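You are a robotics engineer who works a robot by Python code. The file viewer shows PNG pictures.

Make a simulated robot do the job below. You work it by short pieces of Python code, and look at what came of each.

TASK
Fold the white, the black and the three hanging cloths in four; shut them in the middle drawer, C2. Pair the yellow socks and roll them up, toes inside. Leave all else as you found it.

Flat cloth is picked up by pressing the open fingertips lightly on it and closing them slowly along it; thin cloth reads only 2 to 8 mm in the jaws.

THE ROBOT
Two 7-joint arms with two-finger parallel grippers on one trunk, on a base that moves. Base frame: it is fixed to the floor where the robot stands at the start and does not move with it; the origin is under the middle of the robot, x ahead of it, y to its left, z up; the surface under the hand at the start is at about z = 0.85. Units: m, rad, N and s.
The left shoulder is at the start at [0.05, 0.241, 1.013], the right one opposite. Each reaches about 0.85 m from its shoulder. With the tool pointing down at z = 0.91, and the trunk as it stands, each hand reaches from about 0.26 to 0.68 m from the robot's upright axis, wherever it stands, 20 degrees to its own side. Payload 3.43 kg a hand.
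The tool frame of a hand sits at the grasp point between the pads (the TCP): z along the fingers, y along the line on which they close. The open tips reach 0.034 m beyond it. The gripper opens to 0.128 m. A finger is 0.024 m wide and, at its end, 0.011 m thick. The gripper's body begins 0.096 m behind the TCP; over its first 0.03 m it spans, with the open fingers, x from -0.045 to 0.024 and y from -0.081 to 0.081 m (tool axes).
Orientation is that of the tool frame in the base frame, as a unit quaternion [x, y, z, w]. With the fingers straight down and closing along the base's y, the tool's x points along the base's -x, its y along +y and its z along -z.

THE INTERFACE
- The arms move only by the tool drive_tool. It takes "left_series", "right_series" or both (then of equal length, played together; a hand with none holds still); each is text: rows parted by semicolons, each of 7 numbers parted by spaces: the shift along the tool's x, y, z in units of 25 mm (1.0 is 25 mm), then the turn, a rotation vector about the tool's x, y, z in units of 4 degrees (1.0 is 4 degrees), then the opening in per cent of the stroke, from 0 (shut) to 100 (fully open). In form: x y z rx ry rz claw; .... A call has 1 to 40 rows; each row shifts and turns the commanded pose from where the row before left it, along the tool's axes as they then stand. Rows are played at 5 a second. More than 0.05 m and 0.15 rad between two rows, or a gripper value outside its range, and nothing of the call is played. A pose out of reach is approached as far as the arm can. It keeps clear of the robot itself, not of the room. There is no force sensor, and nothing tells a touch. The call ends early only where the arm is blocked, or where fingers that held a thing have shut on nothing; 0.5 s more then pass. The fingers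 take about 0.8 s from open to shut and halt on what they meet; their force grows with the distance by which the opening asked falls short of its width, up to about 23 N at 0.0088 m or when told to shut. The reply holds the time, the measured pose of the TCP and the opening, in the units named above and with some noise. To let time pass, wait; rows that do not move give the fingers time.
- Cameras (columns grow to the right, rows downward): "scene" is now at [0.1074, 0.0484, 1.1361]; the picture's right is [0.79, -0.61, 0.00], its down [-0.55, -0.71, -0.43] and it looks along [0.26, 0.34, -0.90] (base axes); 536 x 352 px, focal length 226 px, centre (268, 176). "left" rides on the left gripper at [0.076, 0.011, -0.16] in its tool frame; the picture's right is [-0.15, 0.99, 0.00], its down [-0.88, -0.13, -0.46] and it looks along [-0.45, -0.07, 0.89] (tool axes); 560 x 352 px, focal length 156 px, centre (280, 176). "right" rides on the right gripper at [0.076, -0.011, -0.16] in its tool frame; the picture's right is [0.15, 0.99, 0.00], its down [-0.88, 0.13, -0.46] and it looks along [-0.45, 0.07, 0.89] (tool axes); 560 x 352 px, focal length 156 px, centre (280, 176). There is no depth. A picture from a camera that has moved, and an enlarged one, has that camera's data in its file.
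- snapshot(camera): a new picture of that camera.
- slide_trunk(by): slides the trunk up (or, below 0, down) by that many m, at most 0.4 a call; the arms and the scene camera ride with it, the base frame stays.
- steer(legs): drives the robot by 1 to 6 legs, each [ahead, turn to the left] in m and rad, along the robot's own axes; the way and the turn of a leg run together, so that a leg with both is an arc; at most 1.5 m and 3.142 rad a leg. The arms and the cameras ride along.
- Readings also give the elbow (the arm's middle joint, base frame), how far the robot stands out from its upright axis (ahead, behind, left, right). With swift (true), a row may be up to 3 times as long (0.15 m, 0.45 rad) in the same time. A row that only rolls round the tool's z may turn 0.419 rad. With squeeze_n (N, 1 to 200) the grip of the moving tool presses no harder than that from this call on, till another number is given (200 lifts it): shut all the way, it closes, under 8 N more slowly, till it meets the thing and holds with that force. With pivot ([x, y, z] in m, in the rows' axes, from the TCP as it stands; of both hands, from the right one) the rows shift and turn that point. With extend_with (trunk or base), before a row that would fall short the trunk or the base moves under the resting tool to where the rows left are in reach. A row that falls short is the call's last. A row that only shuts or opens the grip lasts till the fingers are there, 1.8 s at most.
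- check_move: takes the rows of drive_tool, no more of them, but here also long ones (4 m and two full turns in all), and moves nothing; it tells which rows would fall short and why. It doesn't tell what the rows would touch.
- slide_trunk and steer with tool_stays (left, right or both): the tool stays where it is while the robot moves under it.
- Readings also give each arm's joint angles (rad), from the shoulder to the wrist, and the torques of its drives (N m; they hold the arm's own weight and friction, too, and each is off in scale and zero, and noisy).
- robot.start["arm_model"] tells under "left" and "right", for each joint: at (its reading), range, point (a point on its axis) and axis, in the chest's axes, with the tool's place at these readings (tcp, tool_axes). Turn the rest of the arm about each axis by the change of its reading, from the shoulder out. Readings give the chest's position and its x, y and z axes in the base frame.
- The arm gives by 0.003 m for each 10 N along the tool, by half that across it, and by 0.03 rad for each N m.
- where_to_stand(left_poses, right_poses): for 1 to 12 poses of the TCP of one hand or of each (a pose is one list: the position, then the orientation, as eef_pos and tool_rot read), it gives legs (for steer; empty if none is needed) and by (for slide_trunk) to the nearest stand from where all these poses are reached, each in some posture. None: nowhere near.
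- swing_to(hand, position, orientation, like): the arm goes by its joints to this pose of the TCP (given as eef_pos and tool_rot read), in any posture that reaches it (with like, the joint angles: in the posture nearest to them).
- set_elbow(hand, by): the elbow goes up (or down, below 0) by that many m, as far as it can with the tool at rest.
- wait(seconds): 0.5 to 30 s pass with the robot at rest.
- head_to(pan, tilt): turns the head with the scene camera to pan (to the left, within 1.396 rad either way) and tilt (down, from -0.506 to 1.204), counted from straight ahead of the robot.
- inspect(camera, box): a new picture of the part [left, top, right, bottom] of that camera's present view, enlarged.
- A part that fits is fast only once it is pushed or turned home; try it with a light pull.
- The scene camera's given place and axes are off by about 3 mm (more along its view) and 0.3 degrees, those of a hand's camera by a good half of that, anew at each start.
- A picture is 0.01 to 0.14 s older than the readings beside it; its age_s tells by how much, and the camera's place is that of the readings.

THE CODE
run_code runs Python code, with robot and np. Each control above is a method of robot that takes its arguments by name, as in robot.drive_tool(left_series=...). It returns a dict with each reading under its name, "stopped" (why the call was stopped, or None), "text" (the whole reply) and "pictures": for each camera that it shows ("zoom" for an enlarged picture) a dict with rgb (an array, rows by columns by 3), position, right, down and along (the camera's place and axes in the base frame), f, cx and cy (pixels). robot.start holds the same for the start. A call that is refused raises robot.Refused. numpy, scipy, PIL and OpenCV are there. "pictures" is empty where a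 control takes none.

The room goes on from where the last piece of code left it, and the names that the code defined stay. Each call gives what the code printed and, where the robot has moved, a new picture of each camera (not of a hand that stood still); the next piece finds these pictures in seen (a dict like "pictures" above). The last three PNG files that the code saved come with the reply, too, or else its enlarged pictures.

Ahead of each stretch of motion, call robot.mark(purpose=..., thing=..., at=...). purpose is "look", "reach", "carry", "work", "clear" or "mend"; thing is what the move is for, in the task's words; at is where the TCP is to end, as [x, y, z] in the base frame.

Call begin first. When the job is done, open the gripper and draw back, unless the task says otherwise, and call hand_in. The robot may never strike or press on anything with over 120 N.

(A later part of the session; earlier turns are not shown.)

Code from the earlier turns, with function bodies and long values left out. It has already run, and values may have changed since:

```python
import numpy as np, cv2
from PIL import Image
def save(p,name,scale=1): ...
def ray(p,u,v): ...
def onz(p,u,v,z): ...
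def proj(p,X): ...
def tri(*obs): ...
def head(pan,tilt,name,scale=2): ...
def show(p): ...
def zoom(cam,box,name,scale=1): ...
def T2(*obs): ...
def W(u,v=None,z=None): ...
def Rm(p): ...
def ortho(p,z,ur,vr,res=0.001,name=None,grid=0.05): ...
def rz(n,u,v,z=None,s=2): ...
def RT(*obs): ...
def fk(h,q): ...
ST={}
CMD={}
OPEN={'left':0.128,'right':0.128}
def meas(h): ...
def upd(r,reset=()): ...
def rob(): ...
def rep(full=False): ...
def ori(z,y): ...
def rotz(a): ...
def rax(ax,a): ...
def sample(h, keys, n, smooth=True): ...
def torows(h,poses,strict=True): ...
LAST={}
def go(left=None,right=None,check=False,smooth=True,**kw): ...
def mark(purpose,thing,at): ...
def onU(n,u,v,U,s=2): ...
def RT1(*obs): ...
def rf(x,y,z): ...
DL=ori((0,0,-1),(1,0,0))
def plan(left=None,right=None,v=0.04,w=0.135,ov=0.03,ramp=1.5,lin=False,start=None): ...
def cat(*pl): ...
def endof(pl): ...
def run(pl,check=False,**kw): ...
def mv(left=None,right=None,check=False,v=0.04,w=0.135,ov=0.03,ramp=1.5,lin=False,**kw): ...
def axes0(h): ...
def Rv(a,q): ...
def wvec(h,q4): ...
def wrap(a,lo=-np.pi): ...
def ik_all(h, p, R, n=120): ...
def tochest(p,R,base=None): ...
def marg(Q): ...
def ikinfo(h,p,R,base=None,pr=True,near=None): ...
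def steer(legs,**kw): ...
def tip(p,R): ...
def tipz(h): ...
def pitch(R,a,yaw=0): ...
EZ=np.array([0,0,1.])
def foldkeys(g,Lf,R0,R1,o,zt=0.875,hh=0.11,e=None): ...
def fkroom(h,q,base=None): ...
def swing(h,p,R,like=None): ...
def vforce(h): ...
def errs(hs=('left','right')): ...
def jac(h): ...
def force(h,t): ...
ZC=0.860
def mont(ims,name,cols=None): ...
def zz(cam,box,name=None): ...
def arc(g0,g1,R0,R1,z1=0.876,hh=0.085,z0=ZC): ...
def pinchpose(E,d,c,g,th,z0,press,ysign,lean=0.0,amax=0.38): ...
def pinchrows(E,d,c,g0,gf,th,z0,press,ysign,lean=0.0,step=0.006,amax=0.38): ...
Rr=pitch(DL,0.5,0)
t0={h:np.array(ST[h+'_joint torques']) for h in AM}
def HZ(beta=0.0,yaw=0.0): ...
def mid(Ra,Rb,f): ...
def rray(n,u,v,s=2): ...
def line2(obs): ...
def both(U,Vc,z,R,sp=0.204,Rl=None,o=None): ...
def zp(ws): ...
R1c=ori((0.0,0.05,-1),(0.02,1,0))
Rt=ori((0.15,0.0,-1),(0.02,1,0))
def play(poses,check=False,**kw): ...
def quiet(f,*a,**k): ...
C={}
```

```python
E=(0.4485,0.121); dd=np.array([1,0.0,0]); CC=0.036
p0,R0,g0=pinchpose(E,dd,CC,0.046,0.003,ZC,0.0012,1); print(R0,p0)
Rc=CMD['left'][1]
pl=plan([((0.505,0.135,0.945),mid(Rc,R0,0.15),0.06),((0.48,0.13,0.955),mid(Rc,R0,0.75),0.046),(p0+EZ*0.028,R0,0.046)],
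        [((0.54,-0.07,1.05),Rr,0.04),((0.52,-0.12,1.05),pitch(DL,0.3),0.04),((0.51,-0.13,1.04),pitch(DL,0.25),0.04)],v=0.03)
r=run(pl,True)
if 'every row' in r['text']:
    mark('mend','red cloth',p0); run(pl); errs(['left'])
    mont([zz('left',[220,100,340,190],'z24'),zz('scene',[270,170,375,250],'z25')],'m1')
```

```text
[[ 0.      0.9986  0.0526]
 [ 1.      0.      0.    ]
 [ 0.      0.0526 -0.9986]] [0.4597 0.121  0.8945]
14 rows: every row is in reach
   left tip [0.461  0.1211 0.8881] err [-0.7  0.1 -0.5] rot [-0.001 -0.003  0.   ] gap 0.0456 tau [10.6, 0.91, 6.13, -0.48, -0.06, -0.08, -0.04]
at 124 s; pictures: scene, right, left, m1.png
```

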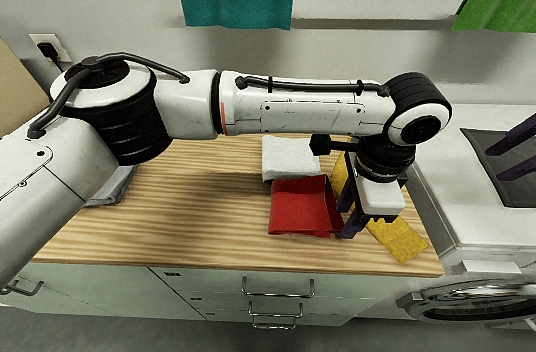

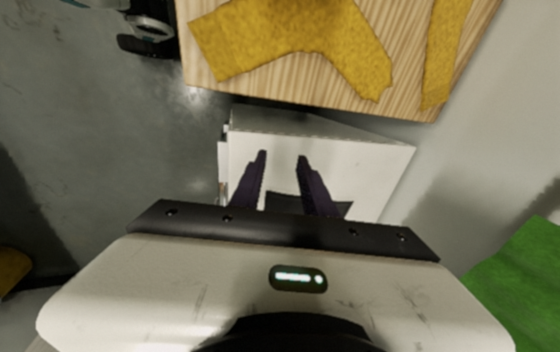

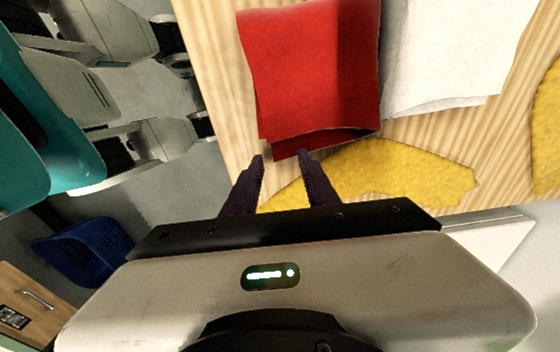

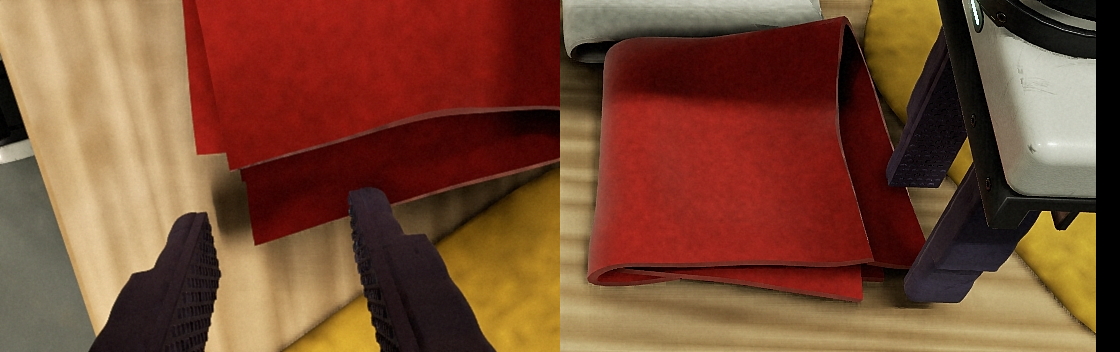

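```python
for uv in [(255,245),(400,202),(246,182),(231,169),(198,154)]:
    print(uv,rz('z24',*uv,0.875,1),rz('z24',*uv,0.865,1))
print(RT1(('z24',231,169,1),('z25',312,262,1)),RT1(('z24',198,154,1),('z25',302,301,1)),RT1(('z24',480,109,1),('z25',278,120,1)))
```

```text
(255, 245) [0.4523 0.1146 0.875 ] [0.4518 0.1106 0.865 ]
(400, 202) [0.5059 0.1221 0.875 ] [0.508  0.1185 0.865 ]
(246, 182) [0.4531 0.1382 0.875 ] [0.4526 0.1354 0.865 ]
(231, 169) [0.4488 0.1435 0.875 ] [0.4482 0.1409 0.865 ]
(198, 154) [0.4388 0.1503 0.875 ] [0.4377 0.1481 0.865 ]
(array([0.4487, 0.1418, 0.8751]), array([0.0017, 0.0017])) (array([0.4368, 0.1449, 0.8592]), array([0.0018, 0.0018])) (array([0.5381, 0.145 , 0.8642]), array([0.0027, 0.0027]))
at 124 s; pictures: none, as the robot has not moved
```

```python
E=(0.451,0.122)
p0,R0,g0=pinchpose(E,dd,CC,0.046,0.003,ZC,0.0012,1)
run({'left':plan([(p0,R0)],v=0.008,ramp=1)['left']+pinchrows(E,dd,CC,0.046,0.006,0.003,ZC,0.0012,1,amax=0.12)}); errs(['left'])
a=[zz('left',[220,100,340,190]),zz('scene',[270,170,375,250])]
Rs=CMD['left'][1]
mv([(tip((0.478,0.15,0.915),Rs),Rs)],v=0.015); errs(['left'])
a+=[zz('left',[200,70,380,200]),zz('scene',[255,160,375,250])]; mont(a,'m1',2)
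```

```text
left tip [0.482 0.121 0.864] err [-2.2 -1.   3.5] rot [ 0.001 -0.003  0.001] gap 0.0068 tau [8.25, 0.75, 3.47, -1.49, -0.83, 0.34, -0.08]
   left tip [0.4777 0.1497 0.9153] err [-0.4 -0.3  0.2] rot [-0.001 -0.004  0.004] gap 0.004 tau [10.4, 0.49, 6.57, -1.1, -0.14, -0.11, -0.07]
at 128 s; pictures: scene, left, m1.png
```

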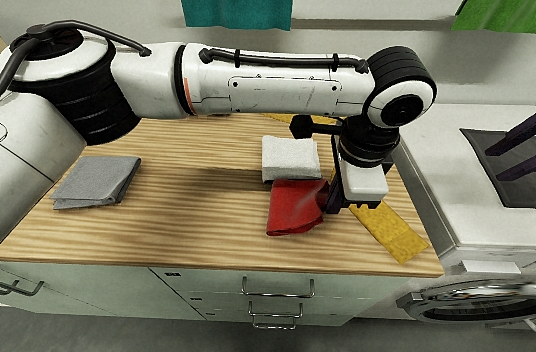

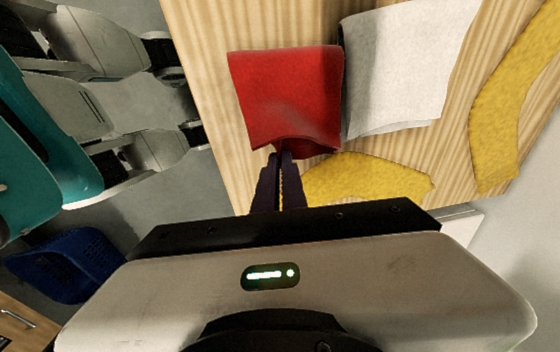

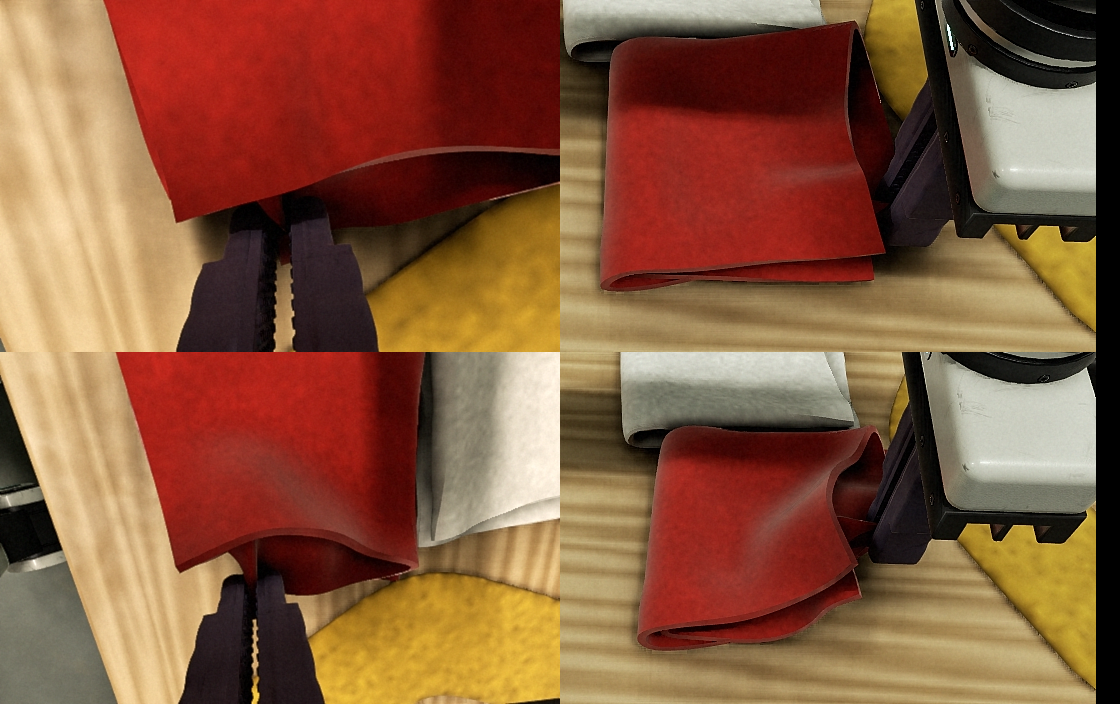

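```python
zoom('scene',[275,185,365,245],'z25',2); zoom('left',[240,120,330,176],'z24',2);
```

```text
at 128 s; pictures: z25.png, z24.png
```

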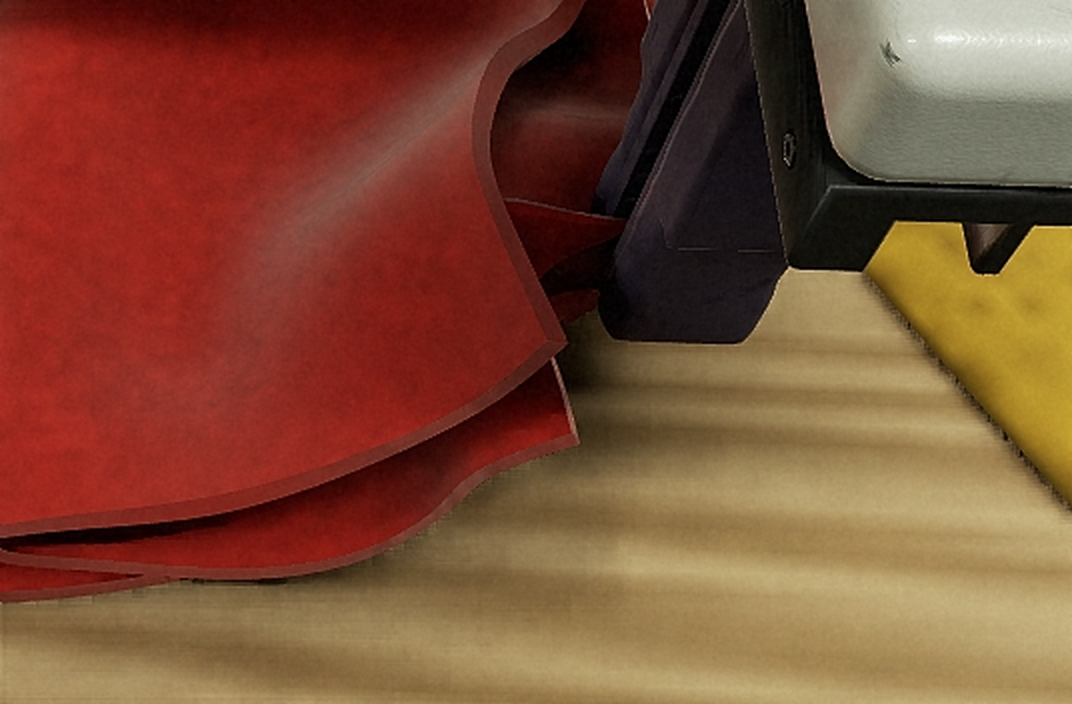

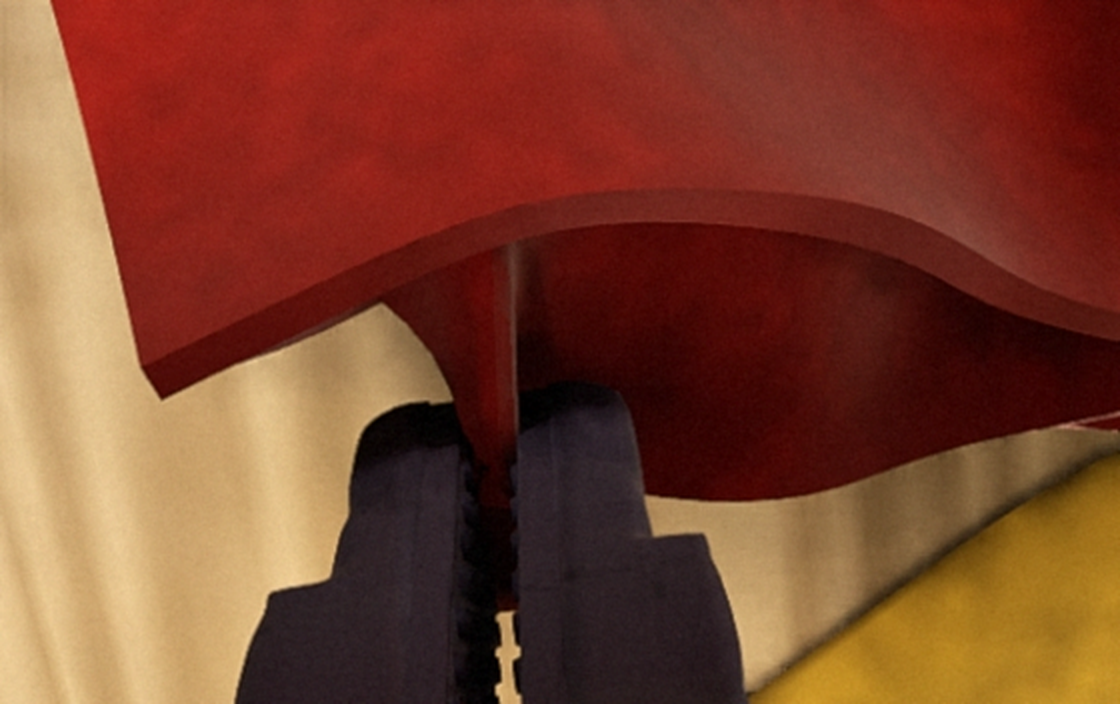

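```python
mv([(tip((0.475,0.20,0.965),Rs),Rs)],v=0.02); errs(['left'])
mont([zz('left',[180,50,400,190],'z24'),zz('scene',[255,150,375,250],'z25'),zz('right',[150,0,350,100])],'m1',2)
```

```text
left tip [0.4743 0.1994 0.965 ] err [-0.9 -0.5 -0.1] rot [-0.002 -0.006  0.002] gap 0.004 tau [10.54, 0.68, 6.44, -1.65, -0.2, -0.11, -0.08]
at 130 s; pictures: scene, left, m1.png
```

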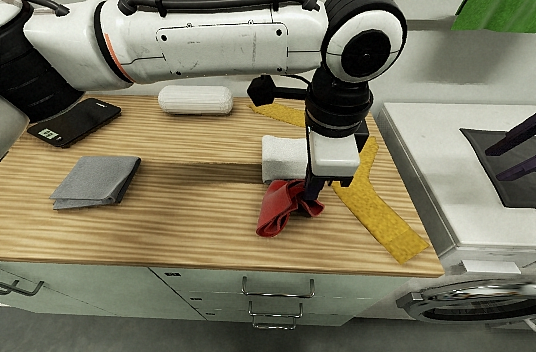

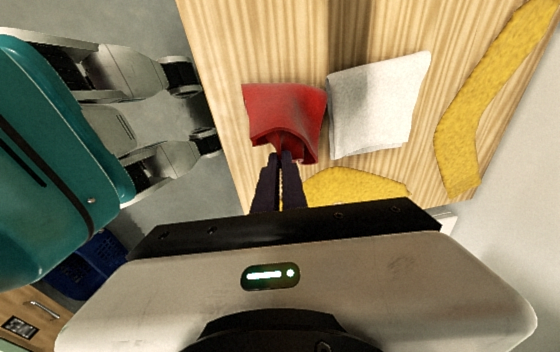

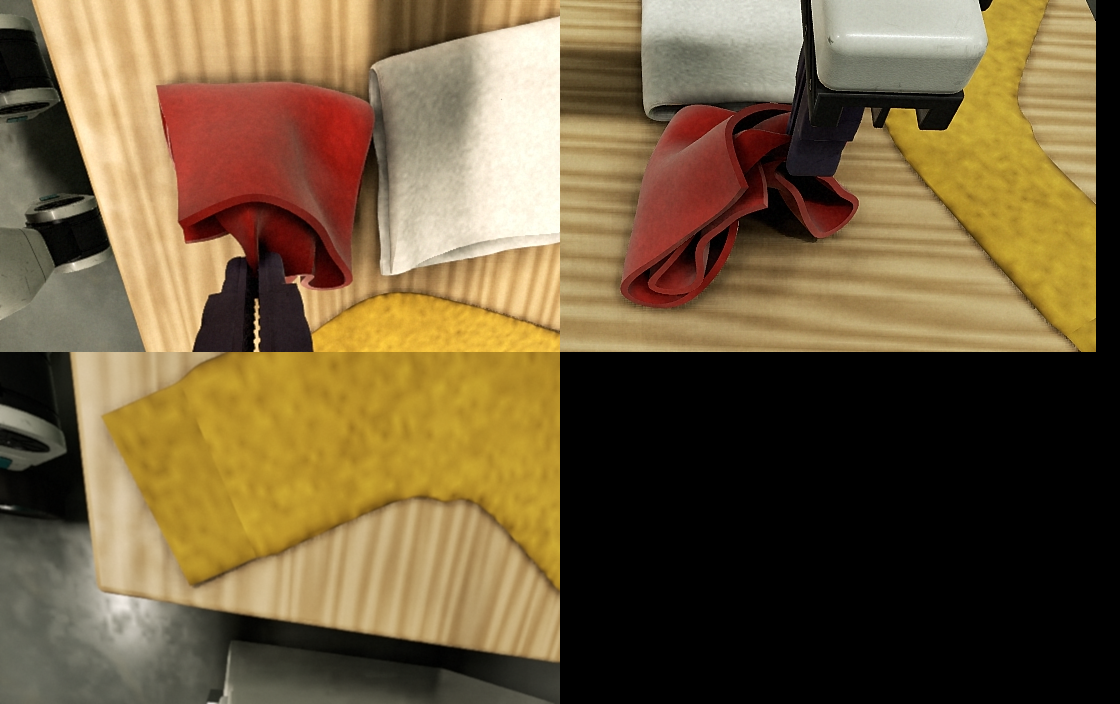

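```python
mark('mend','red cloth',(0.475,0.12,0.905))
mv([(tip((0.475,0.16,0.92),Rs),Rs),(tip((0.474,0.128,0.874),Rs),Rs)],v=0.015)
mv([(tip((0.459,0.126,0.876),Rs),Rs,0.046),(tip((0.459,0.122,0.895),Rs),Rs,0.046)],v=0.008,ov=0.012,ramp=0); errs(['left'])
mont([zz('left',[200,40,400,190],'z24'),zz('scene',[255,165,375,250],'z25')],'m1',2)
```

```text
left tip [0.4582 0.1214 0.8947] err [-1.  -0.6 -0.4] rot [ 0.    -0.006  0.004] gap 0.0456 tau [9.66, 0.5, 6.43, -1.21, -0.28, -0.05, -0.08]
at 134 s; pictures: scene, left, m1.png
```

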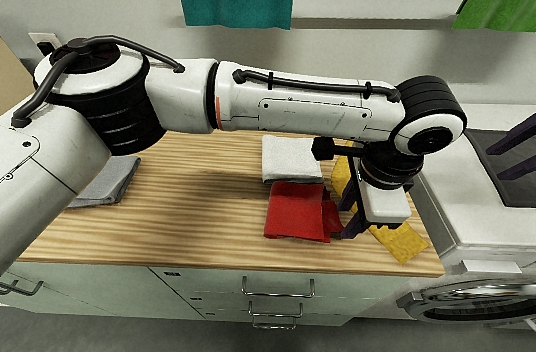

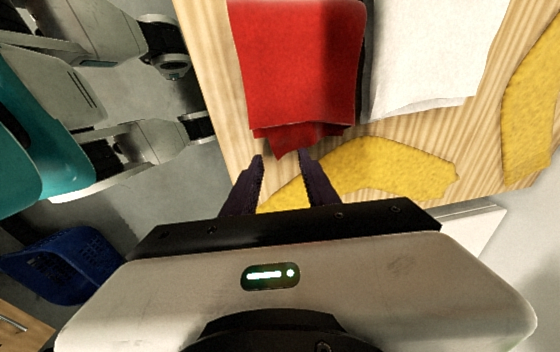

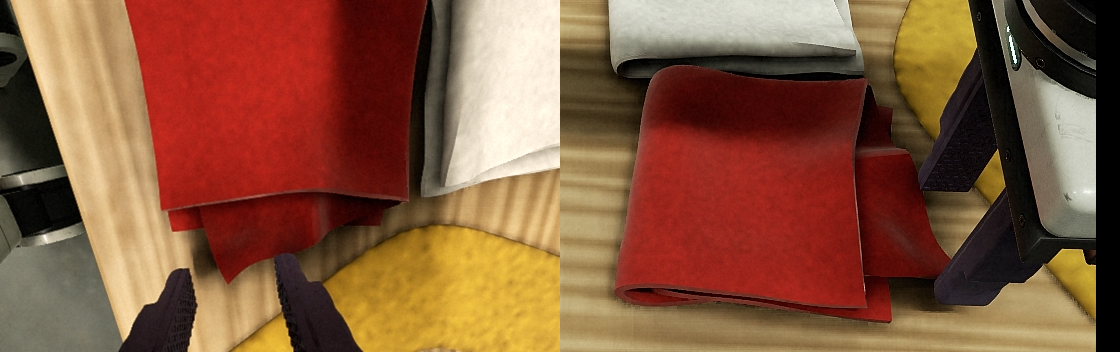

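```python
zoom('scene',[295,180,370,245],'z25',2); zoom('left',[245,110,345,173],'z24',2);
```

```text
at 134 s; pictures: z25.png, z24.png
```

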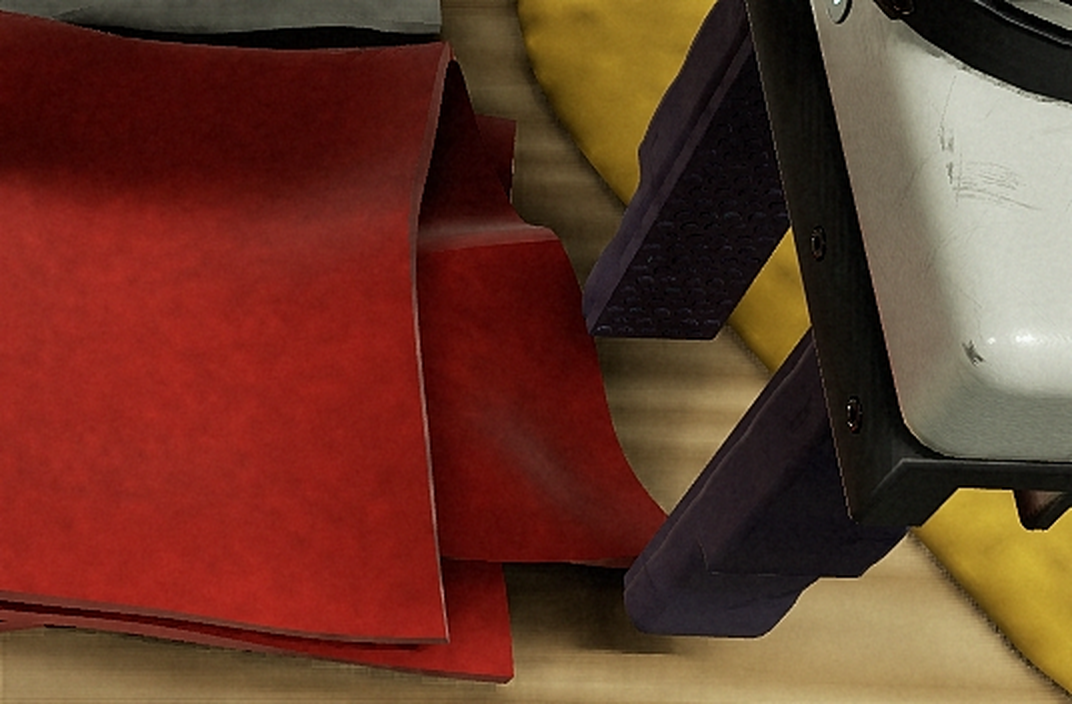

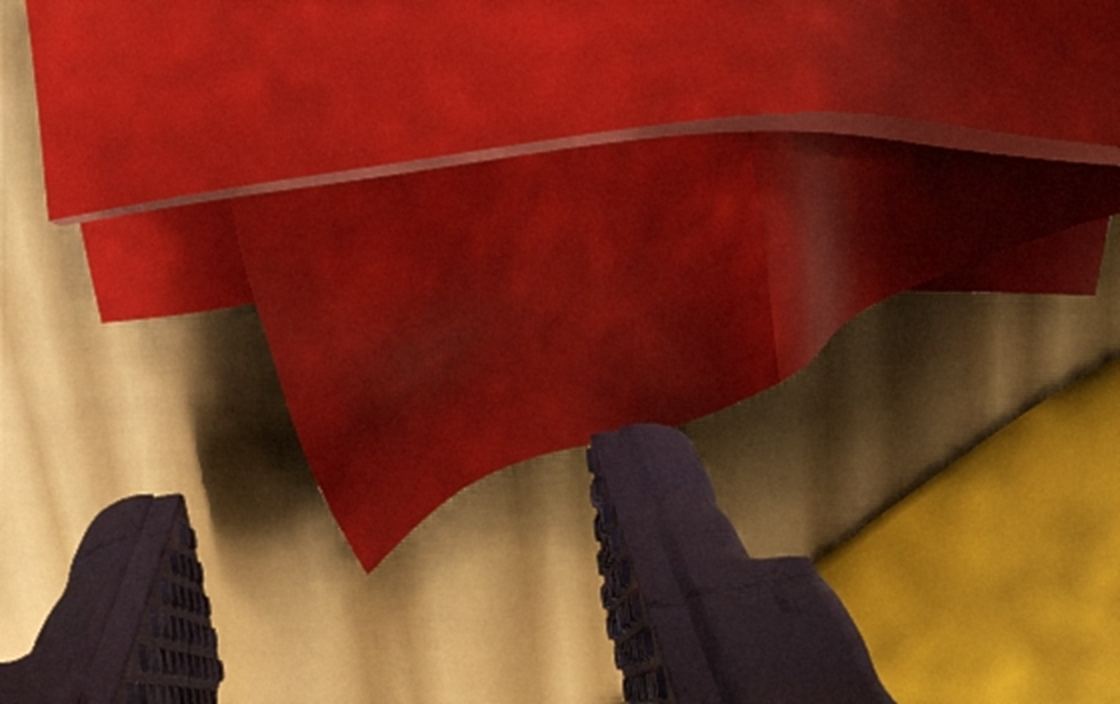

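```python
print('L4',RT(('z24',50,220),('z25',448,641)),'low',RT(('z24',102,323),('z25',512,681)),'bump',RT(('z24',778,378),('z25',556,238)),'farlow',RT(('z24',1096,295),('z25',516,122)))
for uv in [(368,573),(257,304),(480,480),(600,443)]: print(uv,rz('z24',*uv,0.865),rz('z24',*uv,0.875))
for uv in [(505,562),(630,566),(610,400),(665,515)]: print(uv,rz('z25',*uv,0.865),rz('z25',*uv,0.875))
```

```text
L4 (array([0.4265, 0.1618, 0.8749]), array([0.0021, 0.0021])) low (array([0.4285, 0.1452, 0.8545]), array([0.0016, 0.0016])) bump (array([0.5102, 0.1306, 0.8839]), array([0.0017, 0.0017])) farlow (array([0.5722, 0.1212, 0.842 ]), array([0.002, 0.002]))
(368, 573) [0.4576 0.1095 0.865 ] [0.457  0.1134 0.875 ]
(257, 304) [0.4491 0.1481 0.865 ] [0.4489 0.1503 0.875 ]
(480, 480) [0.4745 0.1198 0.865 ] [0.4732 0.1233 0.875 ]
(600, 443) [0.4913 0.122  0.865 ] [0.4892 0.1253 0.875 ]
(505, 562) [0.4478 0.1442 0.865 ] [0.4426 0.147  0.875 ]
(630, 566) [0.4479 0.1203 0.865 ] [0.4426 0.1237 0.875 ]
(610, 400) [0.4845 0.1179 0.865 ] [0.4784 0.1213 0.875 ]
(665, 515) [0.459  0.1116 0.865 ] [0.4535 0.1152 0.875 ]
at 134 s; pictures: none, as the robot has not moved
```

```python
E=(0.450,0.126); CC=0.034
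p0,R0,g0=pinchpose(E,dd,CC,0.046,0.003,ZC,0.0008,1)
run({'left':plan([(p0,R0)],v=0.01,ramp=1)['left']+pinchrows(E,dd,CC,0.046,0.006,0.003,ZC,0.0008,1,amax=0.12)}); errs(['left'])
Rs=CMD['left'][1]
mv([(tip((0.476,0.145,0.91),Rs),Rs),(tip((0.474,0.18,0.945),Rs),Rs)],v=0.015); errs(['left'])
mont([zz('left',[180,50,400,190],'z24'),zz('scene',[255,160,375,250],'z25')],'m1',2)
```

```text
left tip [0.479  0.1245 0.8652] err [-2.2 -1.5  4.3] rot [-0.001 -0.004  0.004] gap 0.0062 tau [8.33, 2.06, 3.51, -1.65, -0.69, -0.05, -0.09]
   left tip [0.4733 0.1791 0.9451] err [-0.8 -0.8  0. ] rot [-0.002 -0.003  0.002] gap 0.0062 tau [10.59, 1.58, 6.69, -1.4, -0.15, -0.11, -0.08]
at 139 s; pictures: scene, left, m1.png
```

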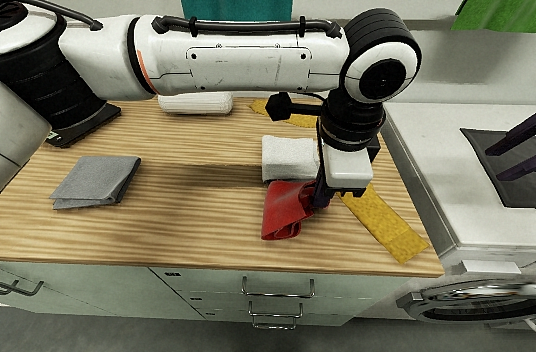

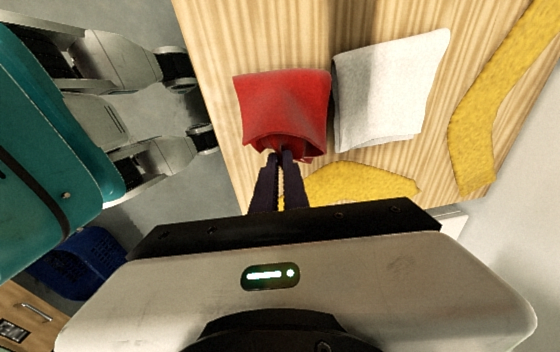

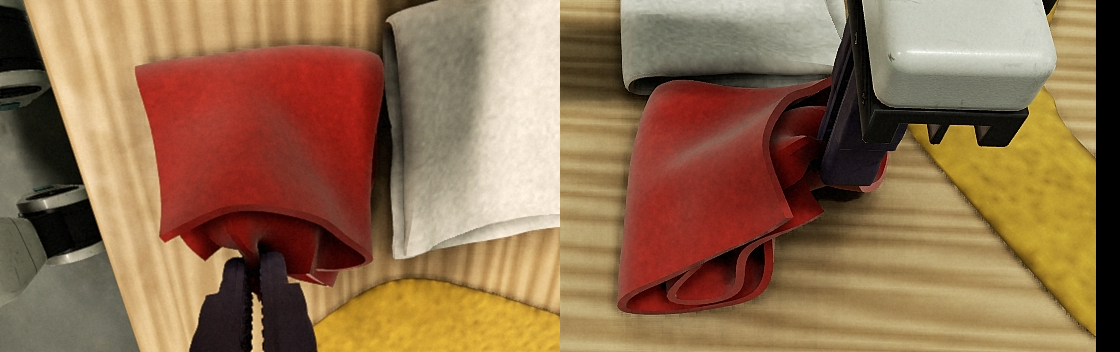

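```python
mark('mend','red cloth',(0.44,0.115,0.905))
mv([(tip((0.458,0.155,0.93),Rs),Rs),(tip((0.447,0.115,0.874),Rs),Rs)],v=0.015)
mv([(tip((0.431,0.114,0.876),Rs),Rs,0.046),(tip((0.434,0.112,0.92),Rs),Rs,0.05)],v=0.01,ov=0.012,ramp=0); errs(['left'])
mont([zz('left',[200,30,400,190],'z24'),zz('scene',[255,170,375,260],'z25')],'m1',2)
ortho('z25',0.872,(0.36,0.62),(0.06,0.34),0.0004,'o1',0.02);
```

```text
left tip [0.4333 0.1114 0.9199] err [-0.7 -0.5 -0.2] rot [-0.002 -0.003  0.002] gap 0.0506 tau [9.49, 0.68, 6.18, -0.99, -0.31, 0.02, -0.04]
at 144 s; pictures: scene, left, m1.png, o1.png
```

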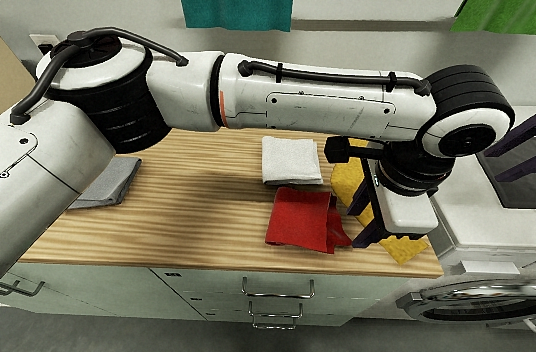

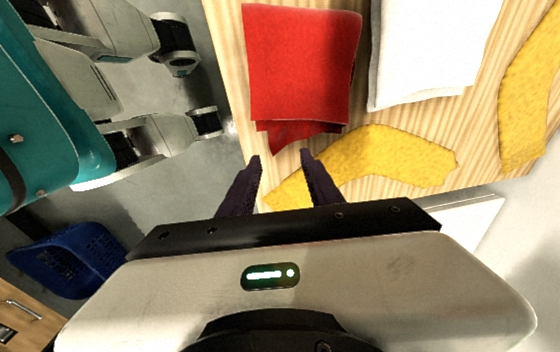

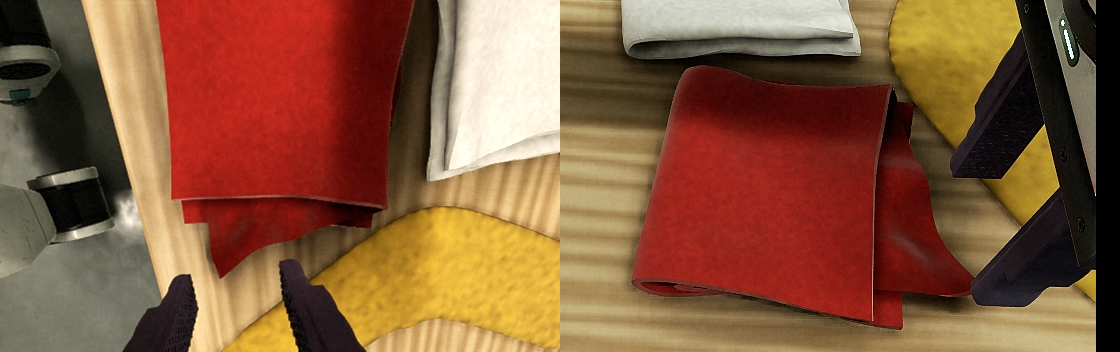

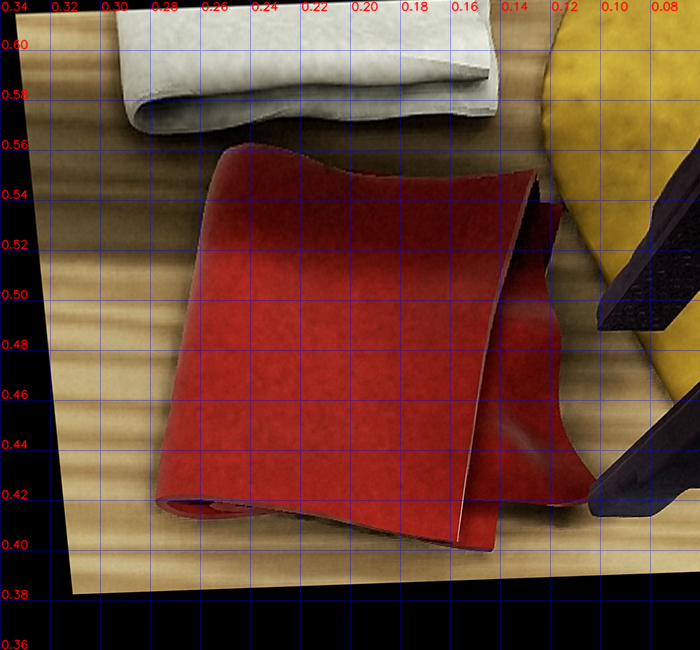

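```python
E=(0.547,0.254); dd=np.array([-0.76,-0.65,0]); CC=0.042
p0,R0,g0=pinchpose(E,dd,CC,0.052,0.012,ZC,0.0008,-1); print(R0,p0)
pl=plan([((0.48,0.18,0.965),mid(Rs,R0,0.5),0.052),(p0+EZ*0.04,R0,0.052)],v=0.03)
r=run(pl,True)
if 'every row' in r['text']:
    mark('mend','red cloth',p0); run(pl); errs(['left'])
    mont([zz('left',[200,100,360,200],'z24'),zz('scene',[240,160,350,240],'z25')],'m1')
```

```text
[[-0.65    0.746  -0.1448]
 [ 0.76    0.6381 -0.1238]
 [ 0.     -0.1905 -0.9817]] [0.5394 0.2475 0.8996]
8 rows: every row is in reach
   left tip [0.5339 0.2427 0.9058] err [-0.7 -0.6 -0.4] rot [ 0.001 -0.001  0.002] gap 0.0506 tau [12.65, -0.57, 6.04, 0.23, 0.11, 0.1, -0.04]
at 146 s; pictures: scene, left, m1.png
```

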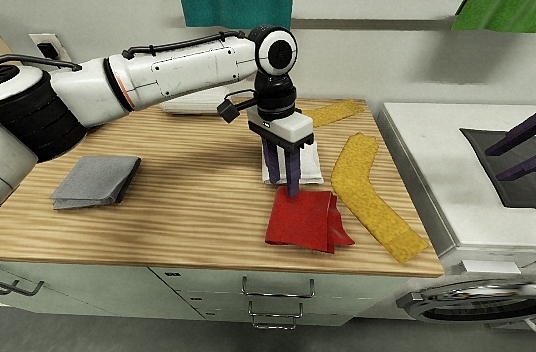

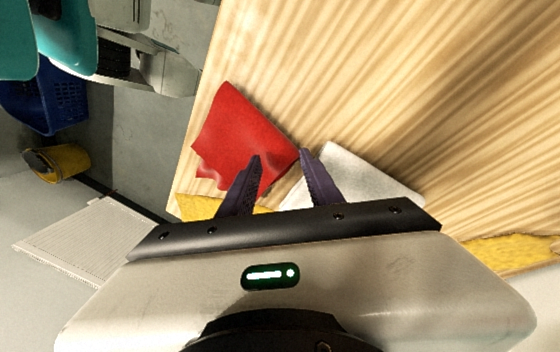

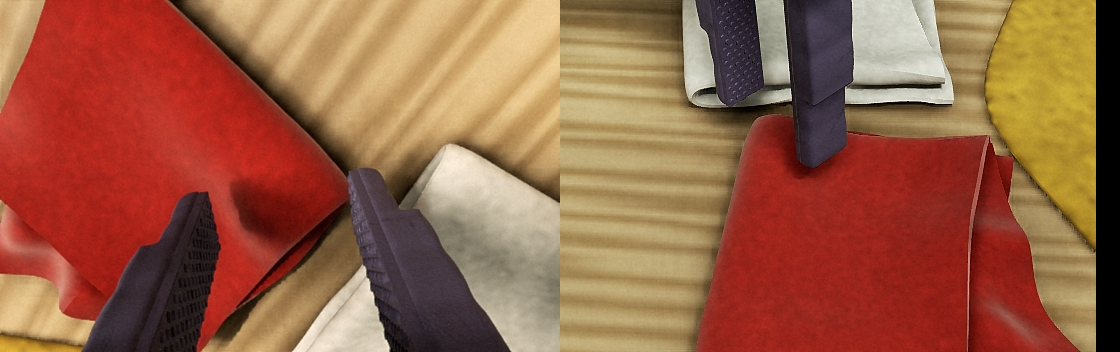

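```python
X,e=RT1(('z24',349,203,1),('z25',200,120,1)); print(X,e,rz('z24',349,203,0.872,1))
ap=rz('z24',349,203,0.872,1)
E=ap[:2]; CC=0.043
p0,R0,g0=pinchpose(E,dd,CC,0.052,0.012,ZC,0.0008,-1)
t0['left']=np.array(ST['left_joint torques'])
mv([(p0+EZ*0.012,R0),(p0,R0)],v=0.012,ramp=1); errs(['left']); print(force('left',t0['left']))
a=[zz('left',[200,100,360,200])]
run({'left':pinchrows(E,dd,CC,0.052,0.018,0.012,ZC,0.0008,-1,amax=0.34)}); errs(['left']); print(force('left',t0['left']))
a+=[zz('left',[200,100,360,200]),zz('scene',[240,160,350,240],'z25')]; mont(a,'m1',2)
```

```text
[0.5584 0.2489 0.872 ] [0.0002 0.0002] [0.5583 0.2491 0.872 ]
   left tip [0.5444 0.2371 0.8696] err [-0.7 -0.7  3.4] rot [ 0.    -0.003 -0.001] gap 0.0504 tau [9.84, -0.43, 4.1, -0.13, -0.25, 0.51, -0.05]
[-1.1921  0.9893  7.2877]
   left tip [0.5321 0.2251 0.8708] err [ 0.  -1.4  4.9] rot [-0.008  0.001 -0.002] gap 0.0104 tau [9.22, -0.48, 2.74, 0.18, -0.83, 0.09, -0.01]
[0.0333 0.1124 9.033 ]
at 149 s; pictures: scene, left, m1.png
```

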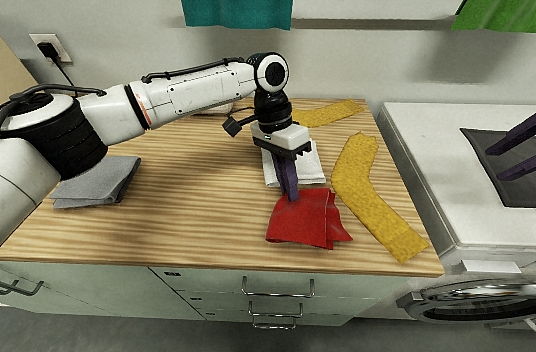

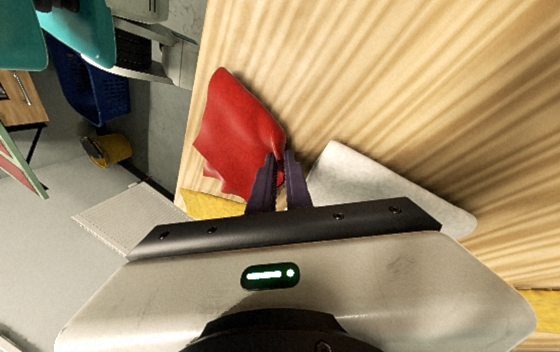

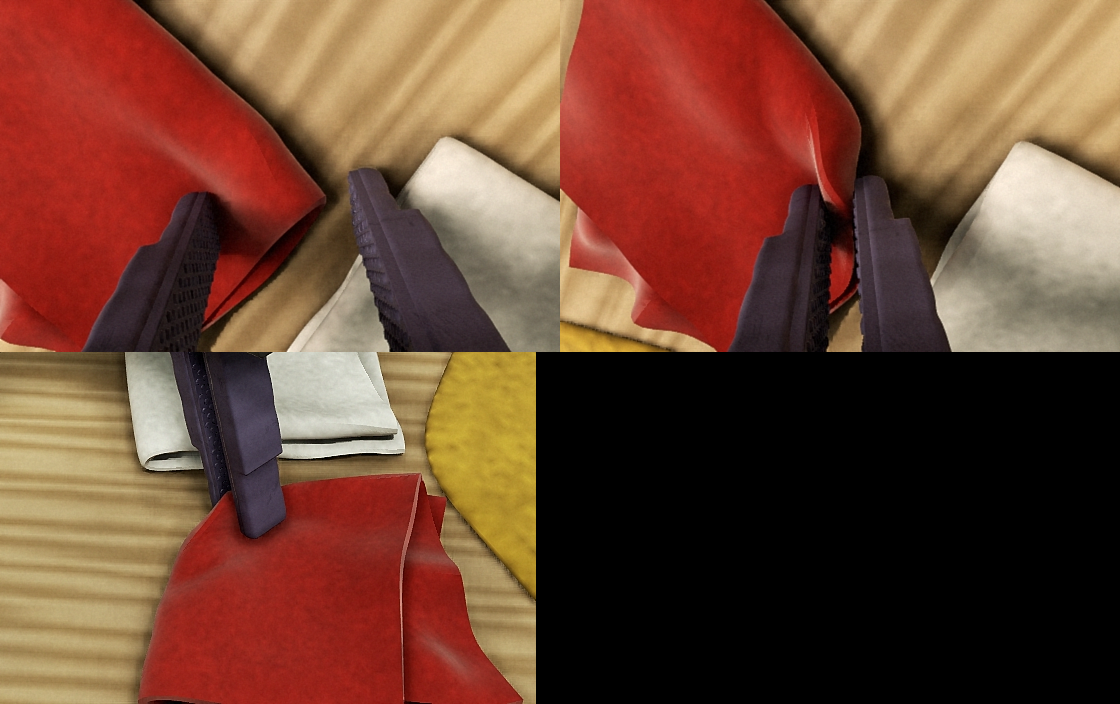

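```python
Rs=CMD['left'][1]; Rv_=ori((0,0,-1),(0.76,0.65,0))
pl=plan([(tip((0.515,0.215,0.92),Rs),Rs),(tip((0.475,0.21,1.00),Rv_),mid(Rs,Rv_,0.7)),(tip((0.46,0.22,1.06),Rv_),Rv_)],v=0.025)
r=run(pl,True)
if 'every row' in r['text']:
    run(pl); errs(['left'])
    mont([zz('left',[200,80,360,200],'z24'),zz('scene',[230,140,380,260],'z25'),zz('right',[150,0,350,100])],'m1',2)
```

```text
11 rows: every row is in reach
   left tip [0.4587 0.2196 1.0603] err [-1.3 -0.3  0.3] rot [-0.003  0.002  0.003] gap 0.0096 tau [10.14, 1.62, 5.76, -2.22, -0.31, -0.15, -0.06]
at 152 s; pictures: scene, left, m1.png
```

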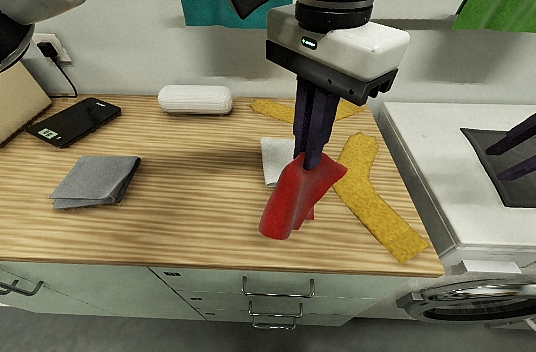

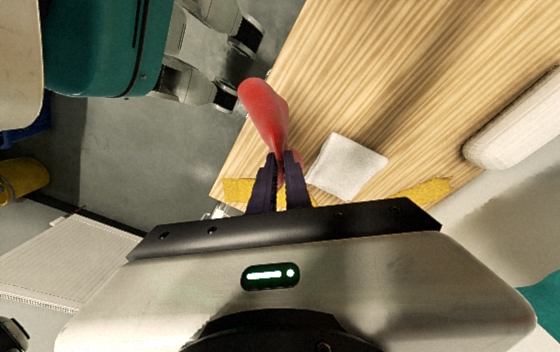

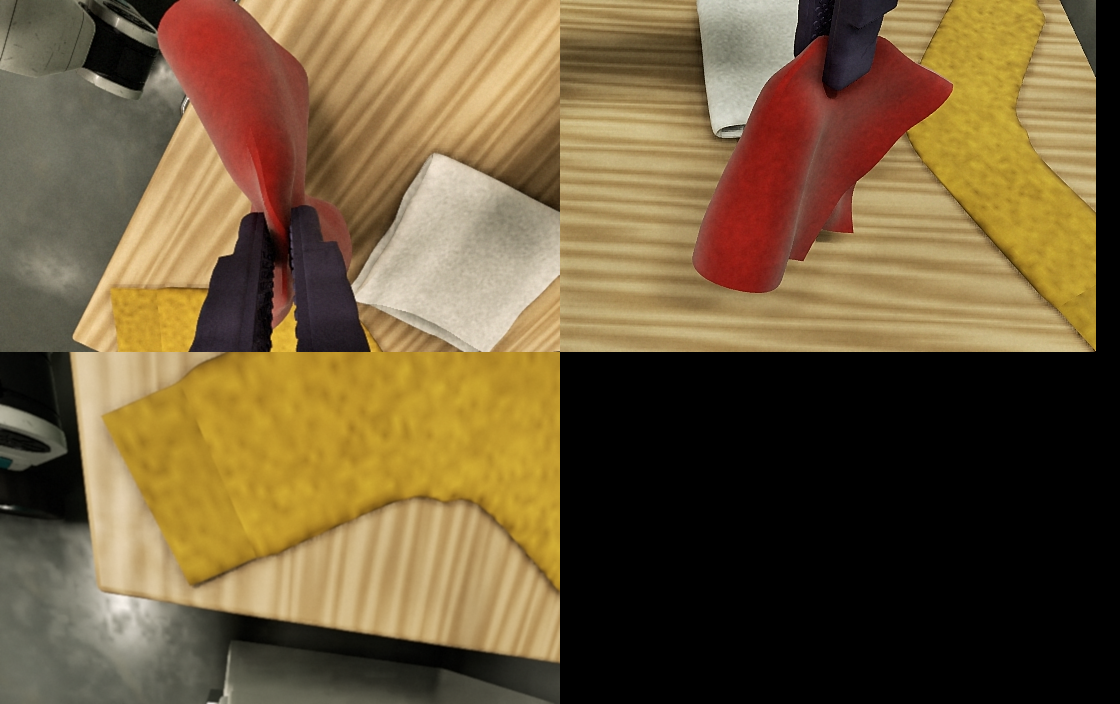

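```python
Rb=ori((-0.76*0.3,-0.65*0.3,-1),(0.76,0.65,0))
pl=plan([(tip((0.425,0.165,1.045),Rv_),Rv_),(tip((0.445,0.18,0.995),Rv_),Rv_),(tip((0.49,0.218,0.935),Rb),mid(Rv_,Rb,0.7)),(tip((0.52,0.243,0.89),Rb),Rb)],v=0.018)
r=run(pl,True)
if 'every row' in r['text']:
    mark('mend','red cloth',pl['left'][-1][0]); run(pl); errs(['left'])
    mont([zz('left',[170,60,370,220],'z24'),zz('scene',[240,165,370,260],'z25')],'m1',2)
```

```text
17 rows: every row is in reach
   left tip [0.5199 0.2427 0.8899] err [-0.1 -0.3 -0.1] rot [-0.001  0.    -0.001] gap 0.0092 tau [12.69, 0.18, 6.31, 0.44, 0.37, 0.35, 0.0]
at 157 s; pictures: scene, left, m1.png
```

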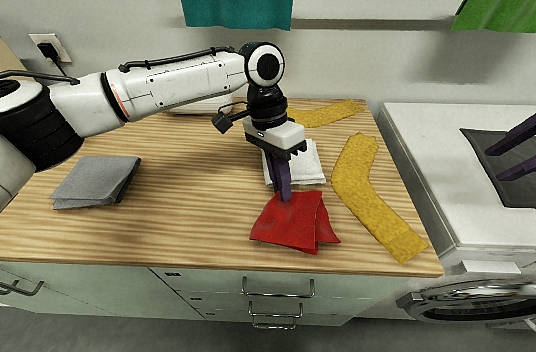

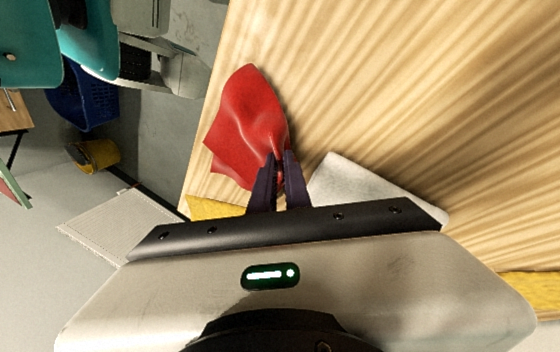

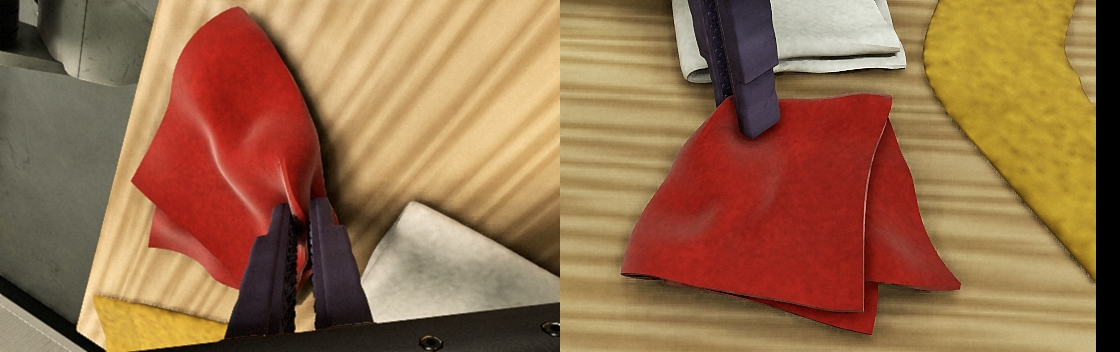

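```python
mv([(tip((0.528,0.25,0.892),Rb),Rb,0.04),(tip((0.52,0.235,0.95),Rv_),Rv_,0.045)],v=0.012,ov=0.012,ramp=0); errs(['left'])
zoom('scene',[290,185,360,260],'z25',2); zoom('left',[190,100,290,200],'z24',2);
```

```text
left tip [0.5192 0.2339 0.9502] err [-1.  -1.   0.2] rot [-0.003 -0.005  0.003] gap 0.0448 tau [11.51, 0.79, 6.33, -1.34, -0.03, -0.09, -0.08]
at 159 s; pictures: scene, left, z25.png, z24.png
```

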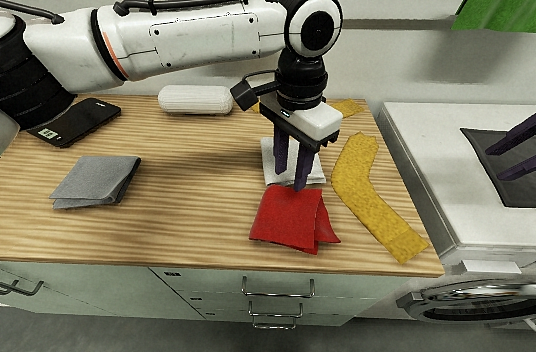

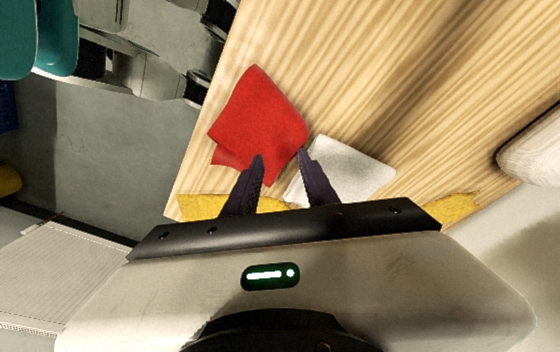

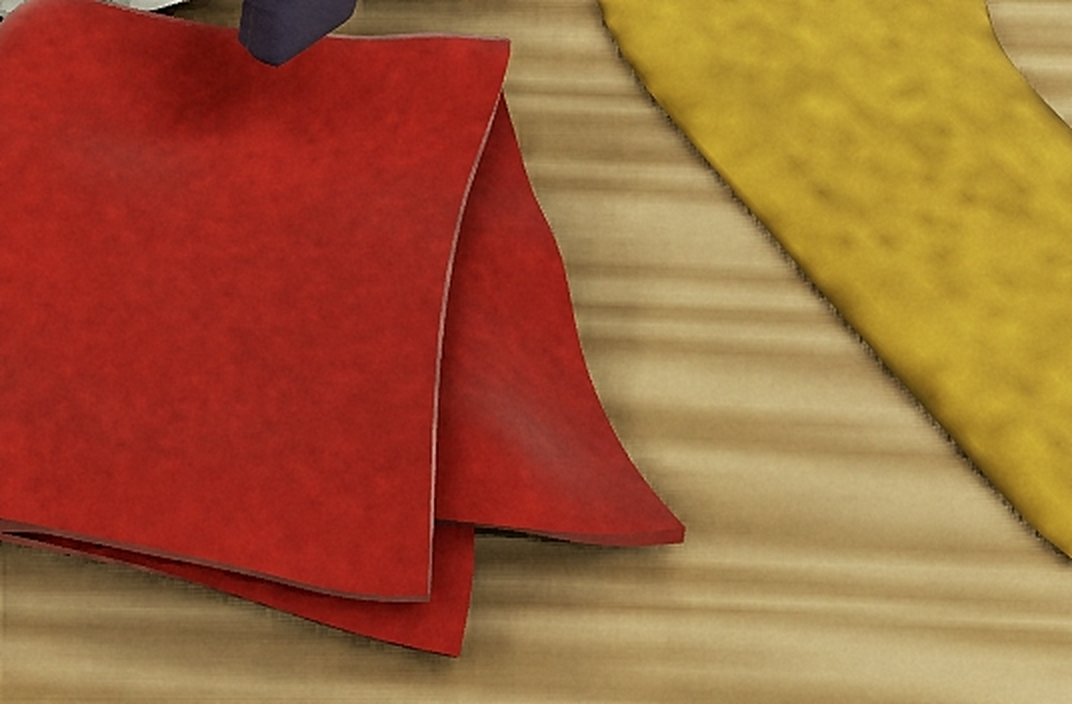

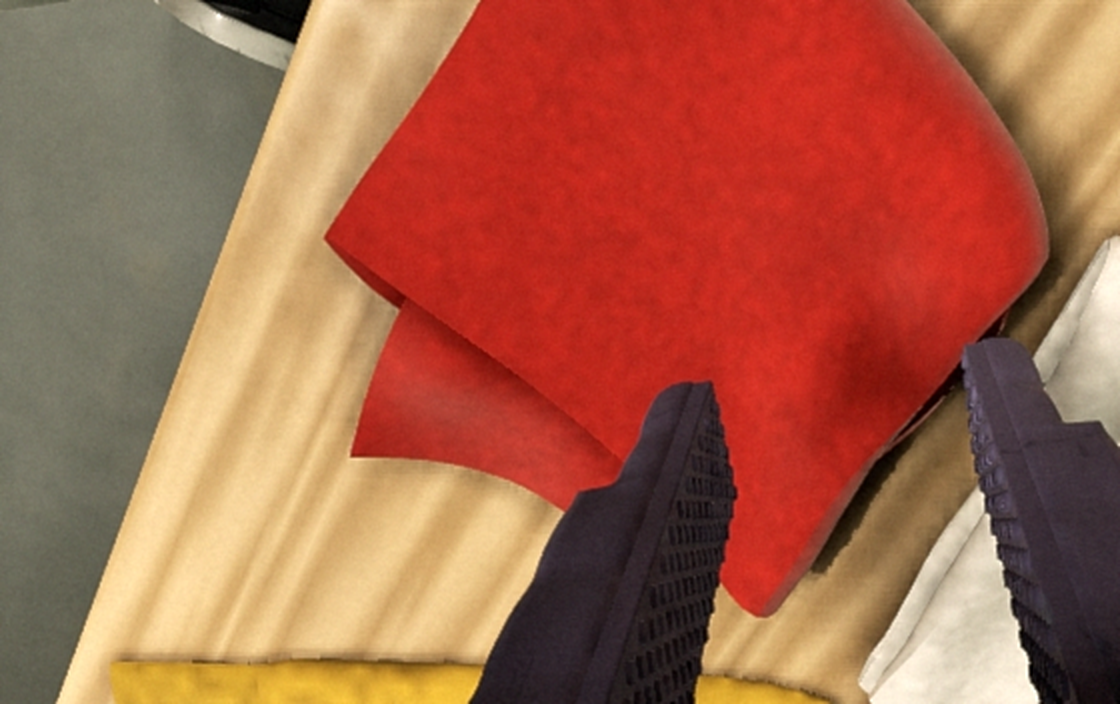

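```python
print('crease corner',RT(('z24',762,615),('z25',509,45)),'L4',RT(('z24',325,238),('z25',429,599)),'flap',RT(('z24',351,457),('z25',683,530)),'cross',RT(('z24',404,300),('z25',437,520)))
print('lower crease',rz('z24',1003,320,0.865),rz('z24',895,442,0.865),rz('z24',820,572,0.86),'L2',rz('z25',459,656,0.865),'white',rz('z24',865,690,0.865),rz('z24',1112,245,0.868))
zz('scene',[240,165,370,260],'z26'); ortho('z26',0.875,(0.36,0.62),(0.06,0.34),0.0004,'o1',0.02);
```

```text
crease corner (array([0.5459, 0.151 , 0.8813]), array([0.0005, 0.0005])) L4 (array([0.4049, 0.1837, 0.8767]), array([0.0006, 0.0006])) flap (array([0.4284, 0.1245, 0.8632]), array([0.0004, 0.0004])) cross (array([0.4254, 0.1783, 0.8713]), array([0.0004, 0.0004]))
lower crease [0.5573 0.2528 0.865 ] [0.5525 0.2095 0.865 ] [0.558  0.1616 0.86  ] L2 [0.3983 0.1759 0.865 ] white [0.5902 0.1361 0.865 ] [0.5681 0.2832 0.868 ]
at 159 s; pictures: o1.png
```

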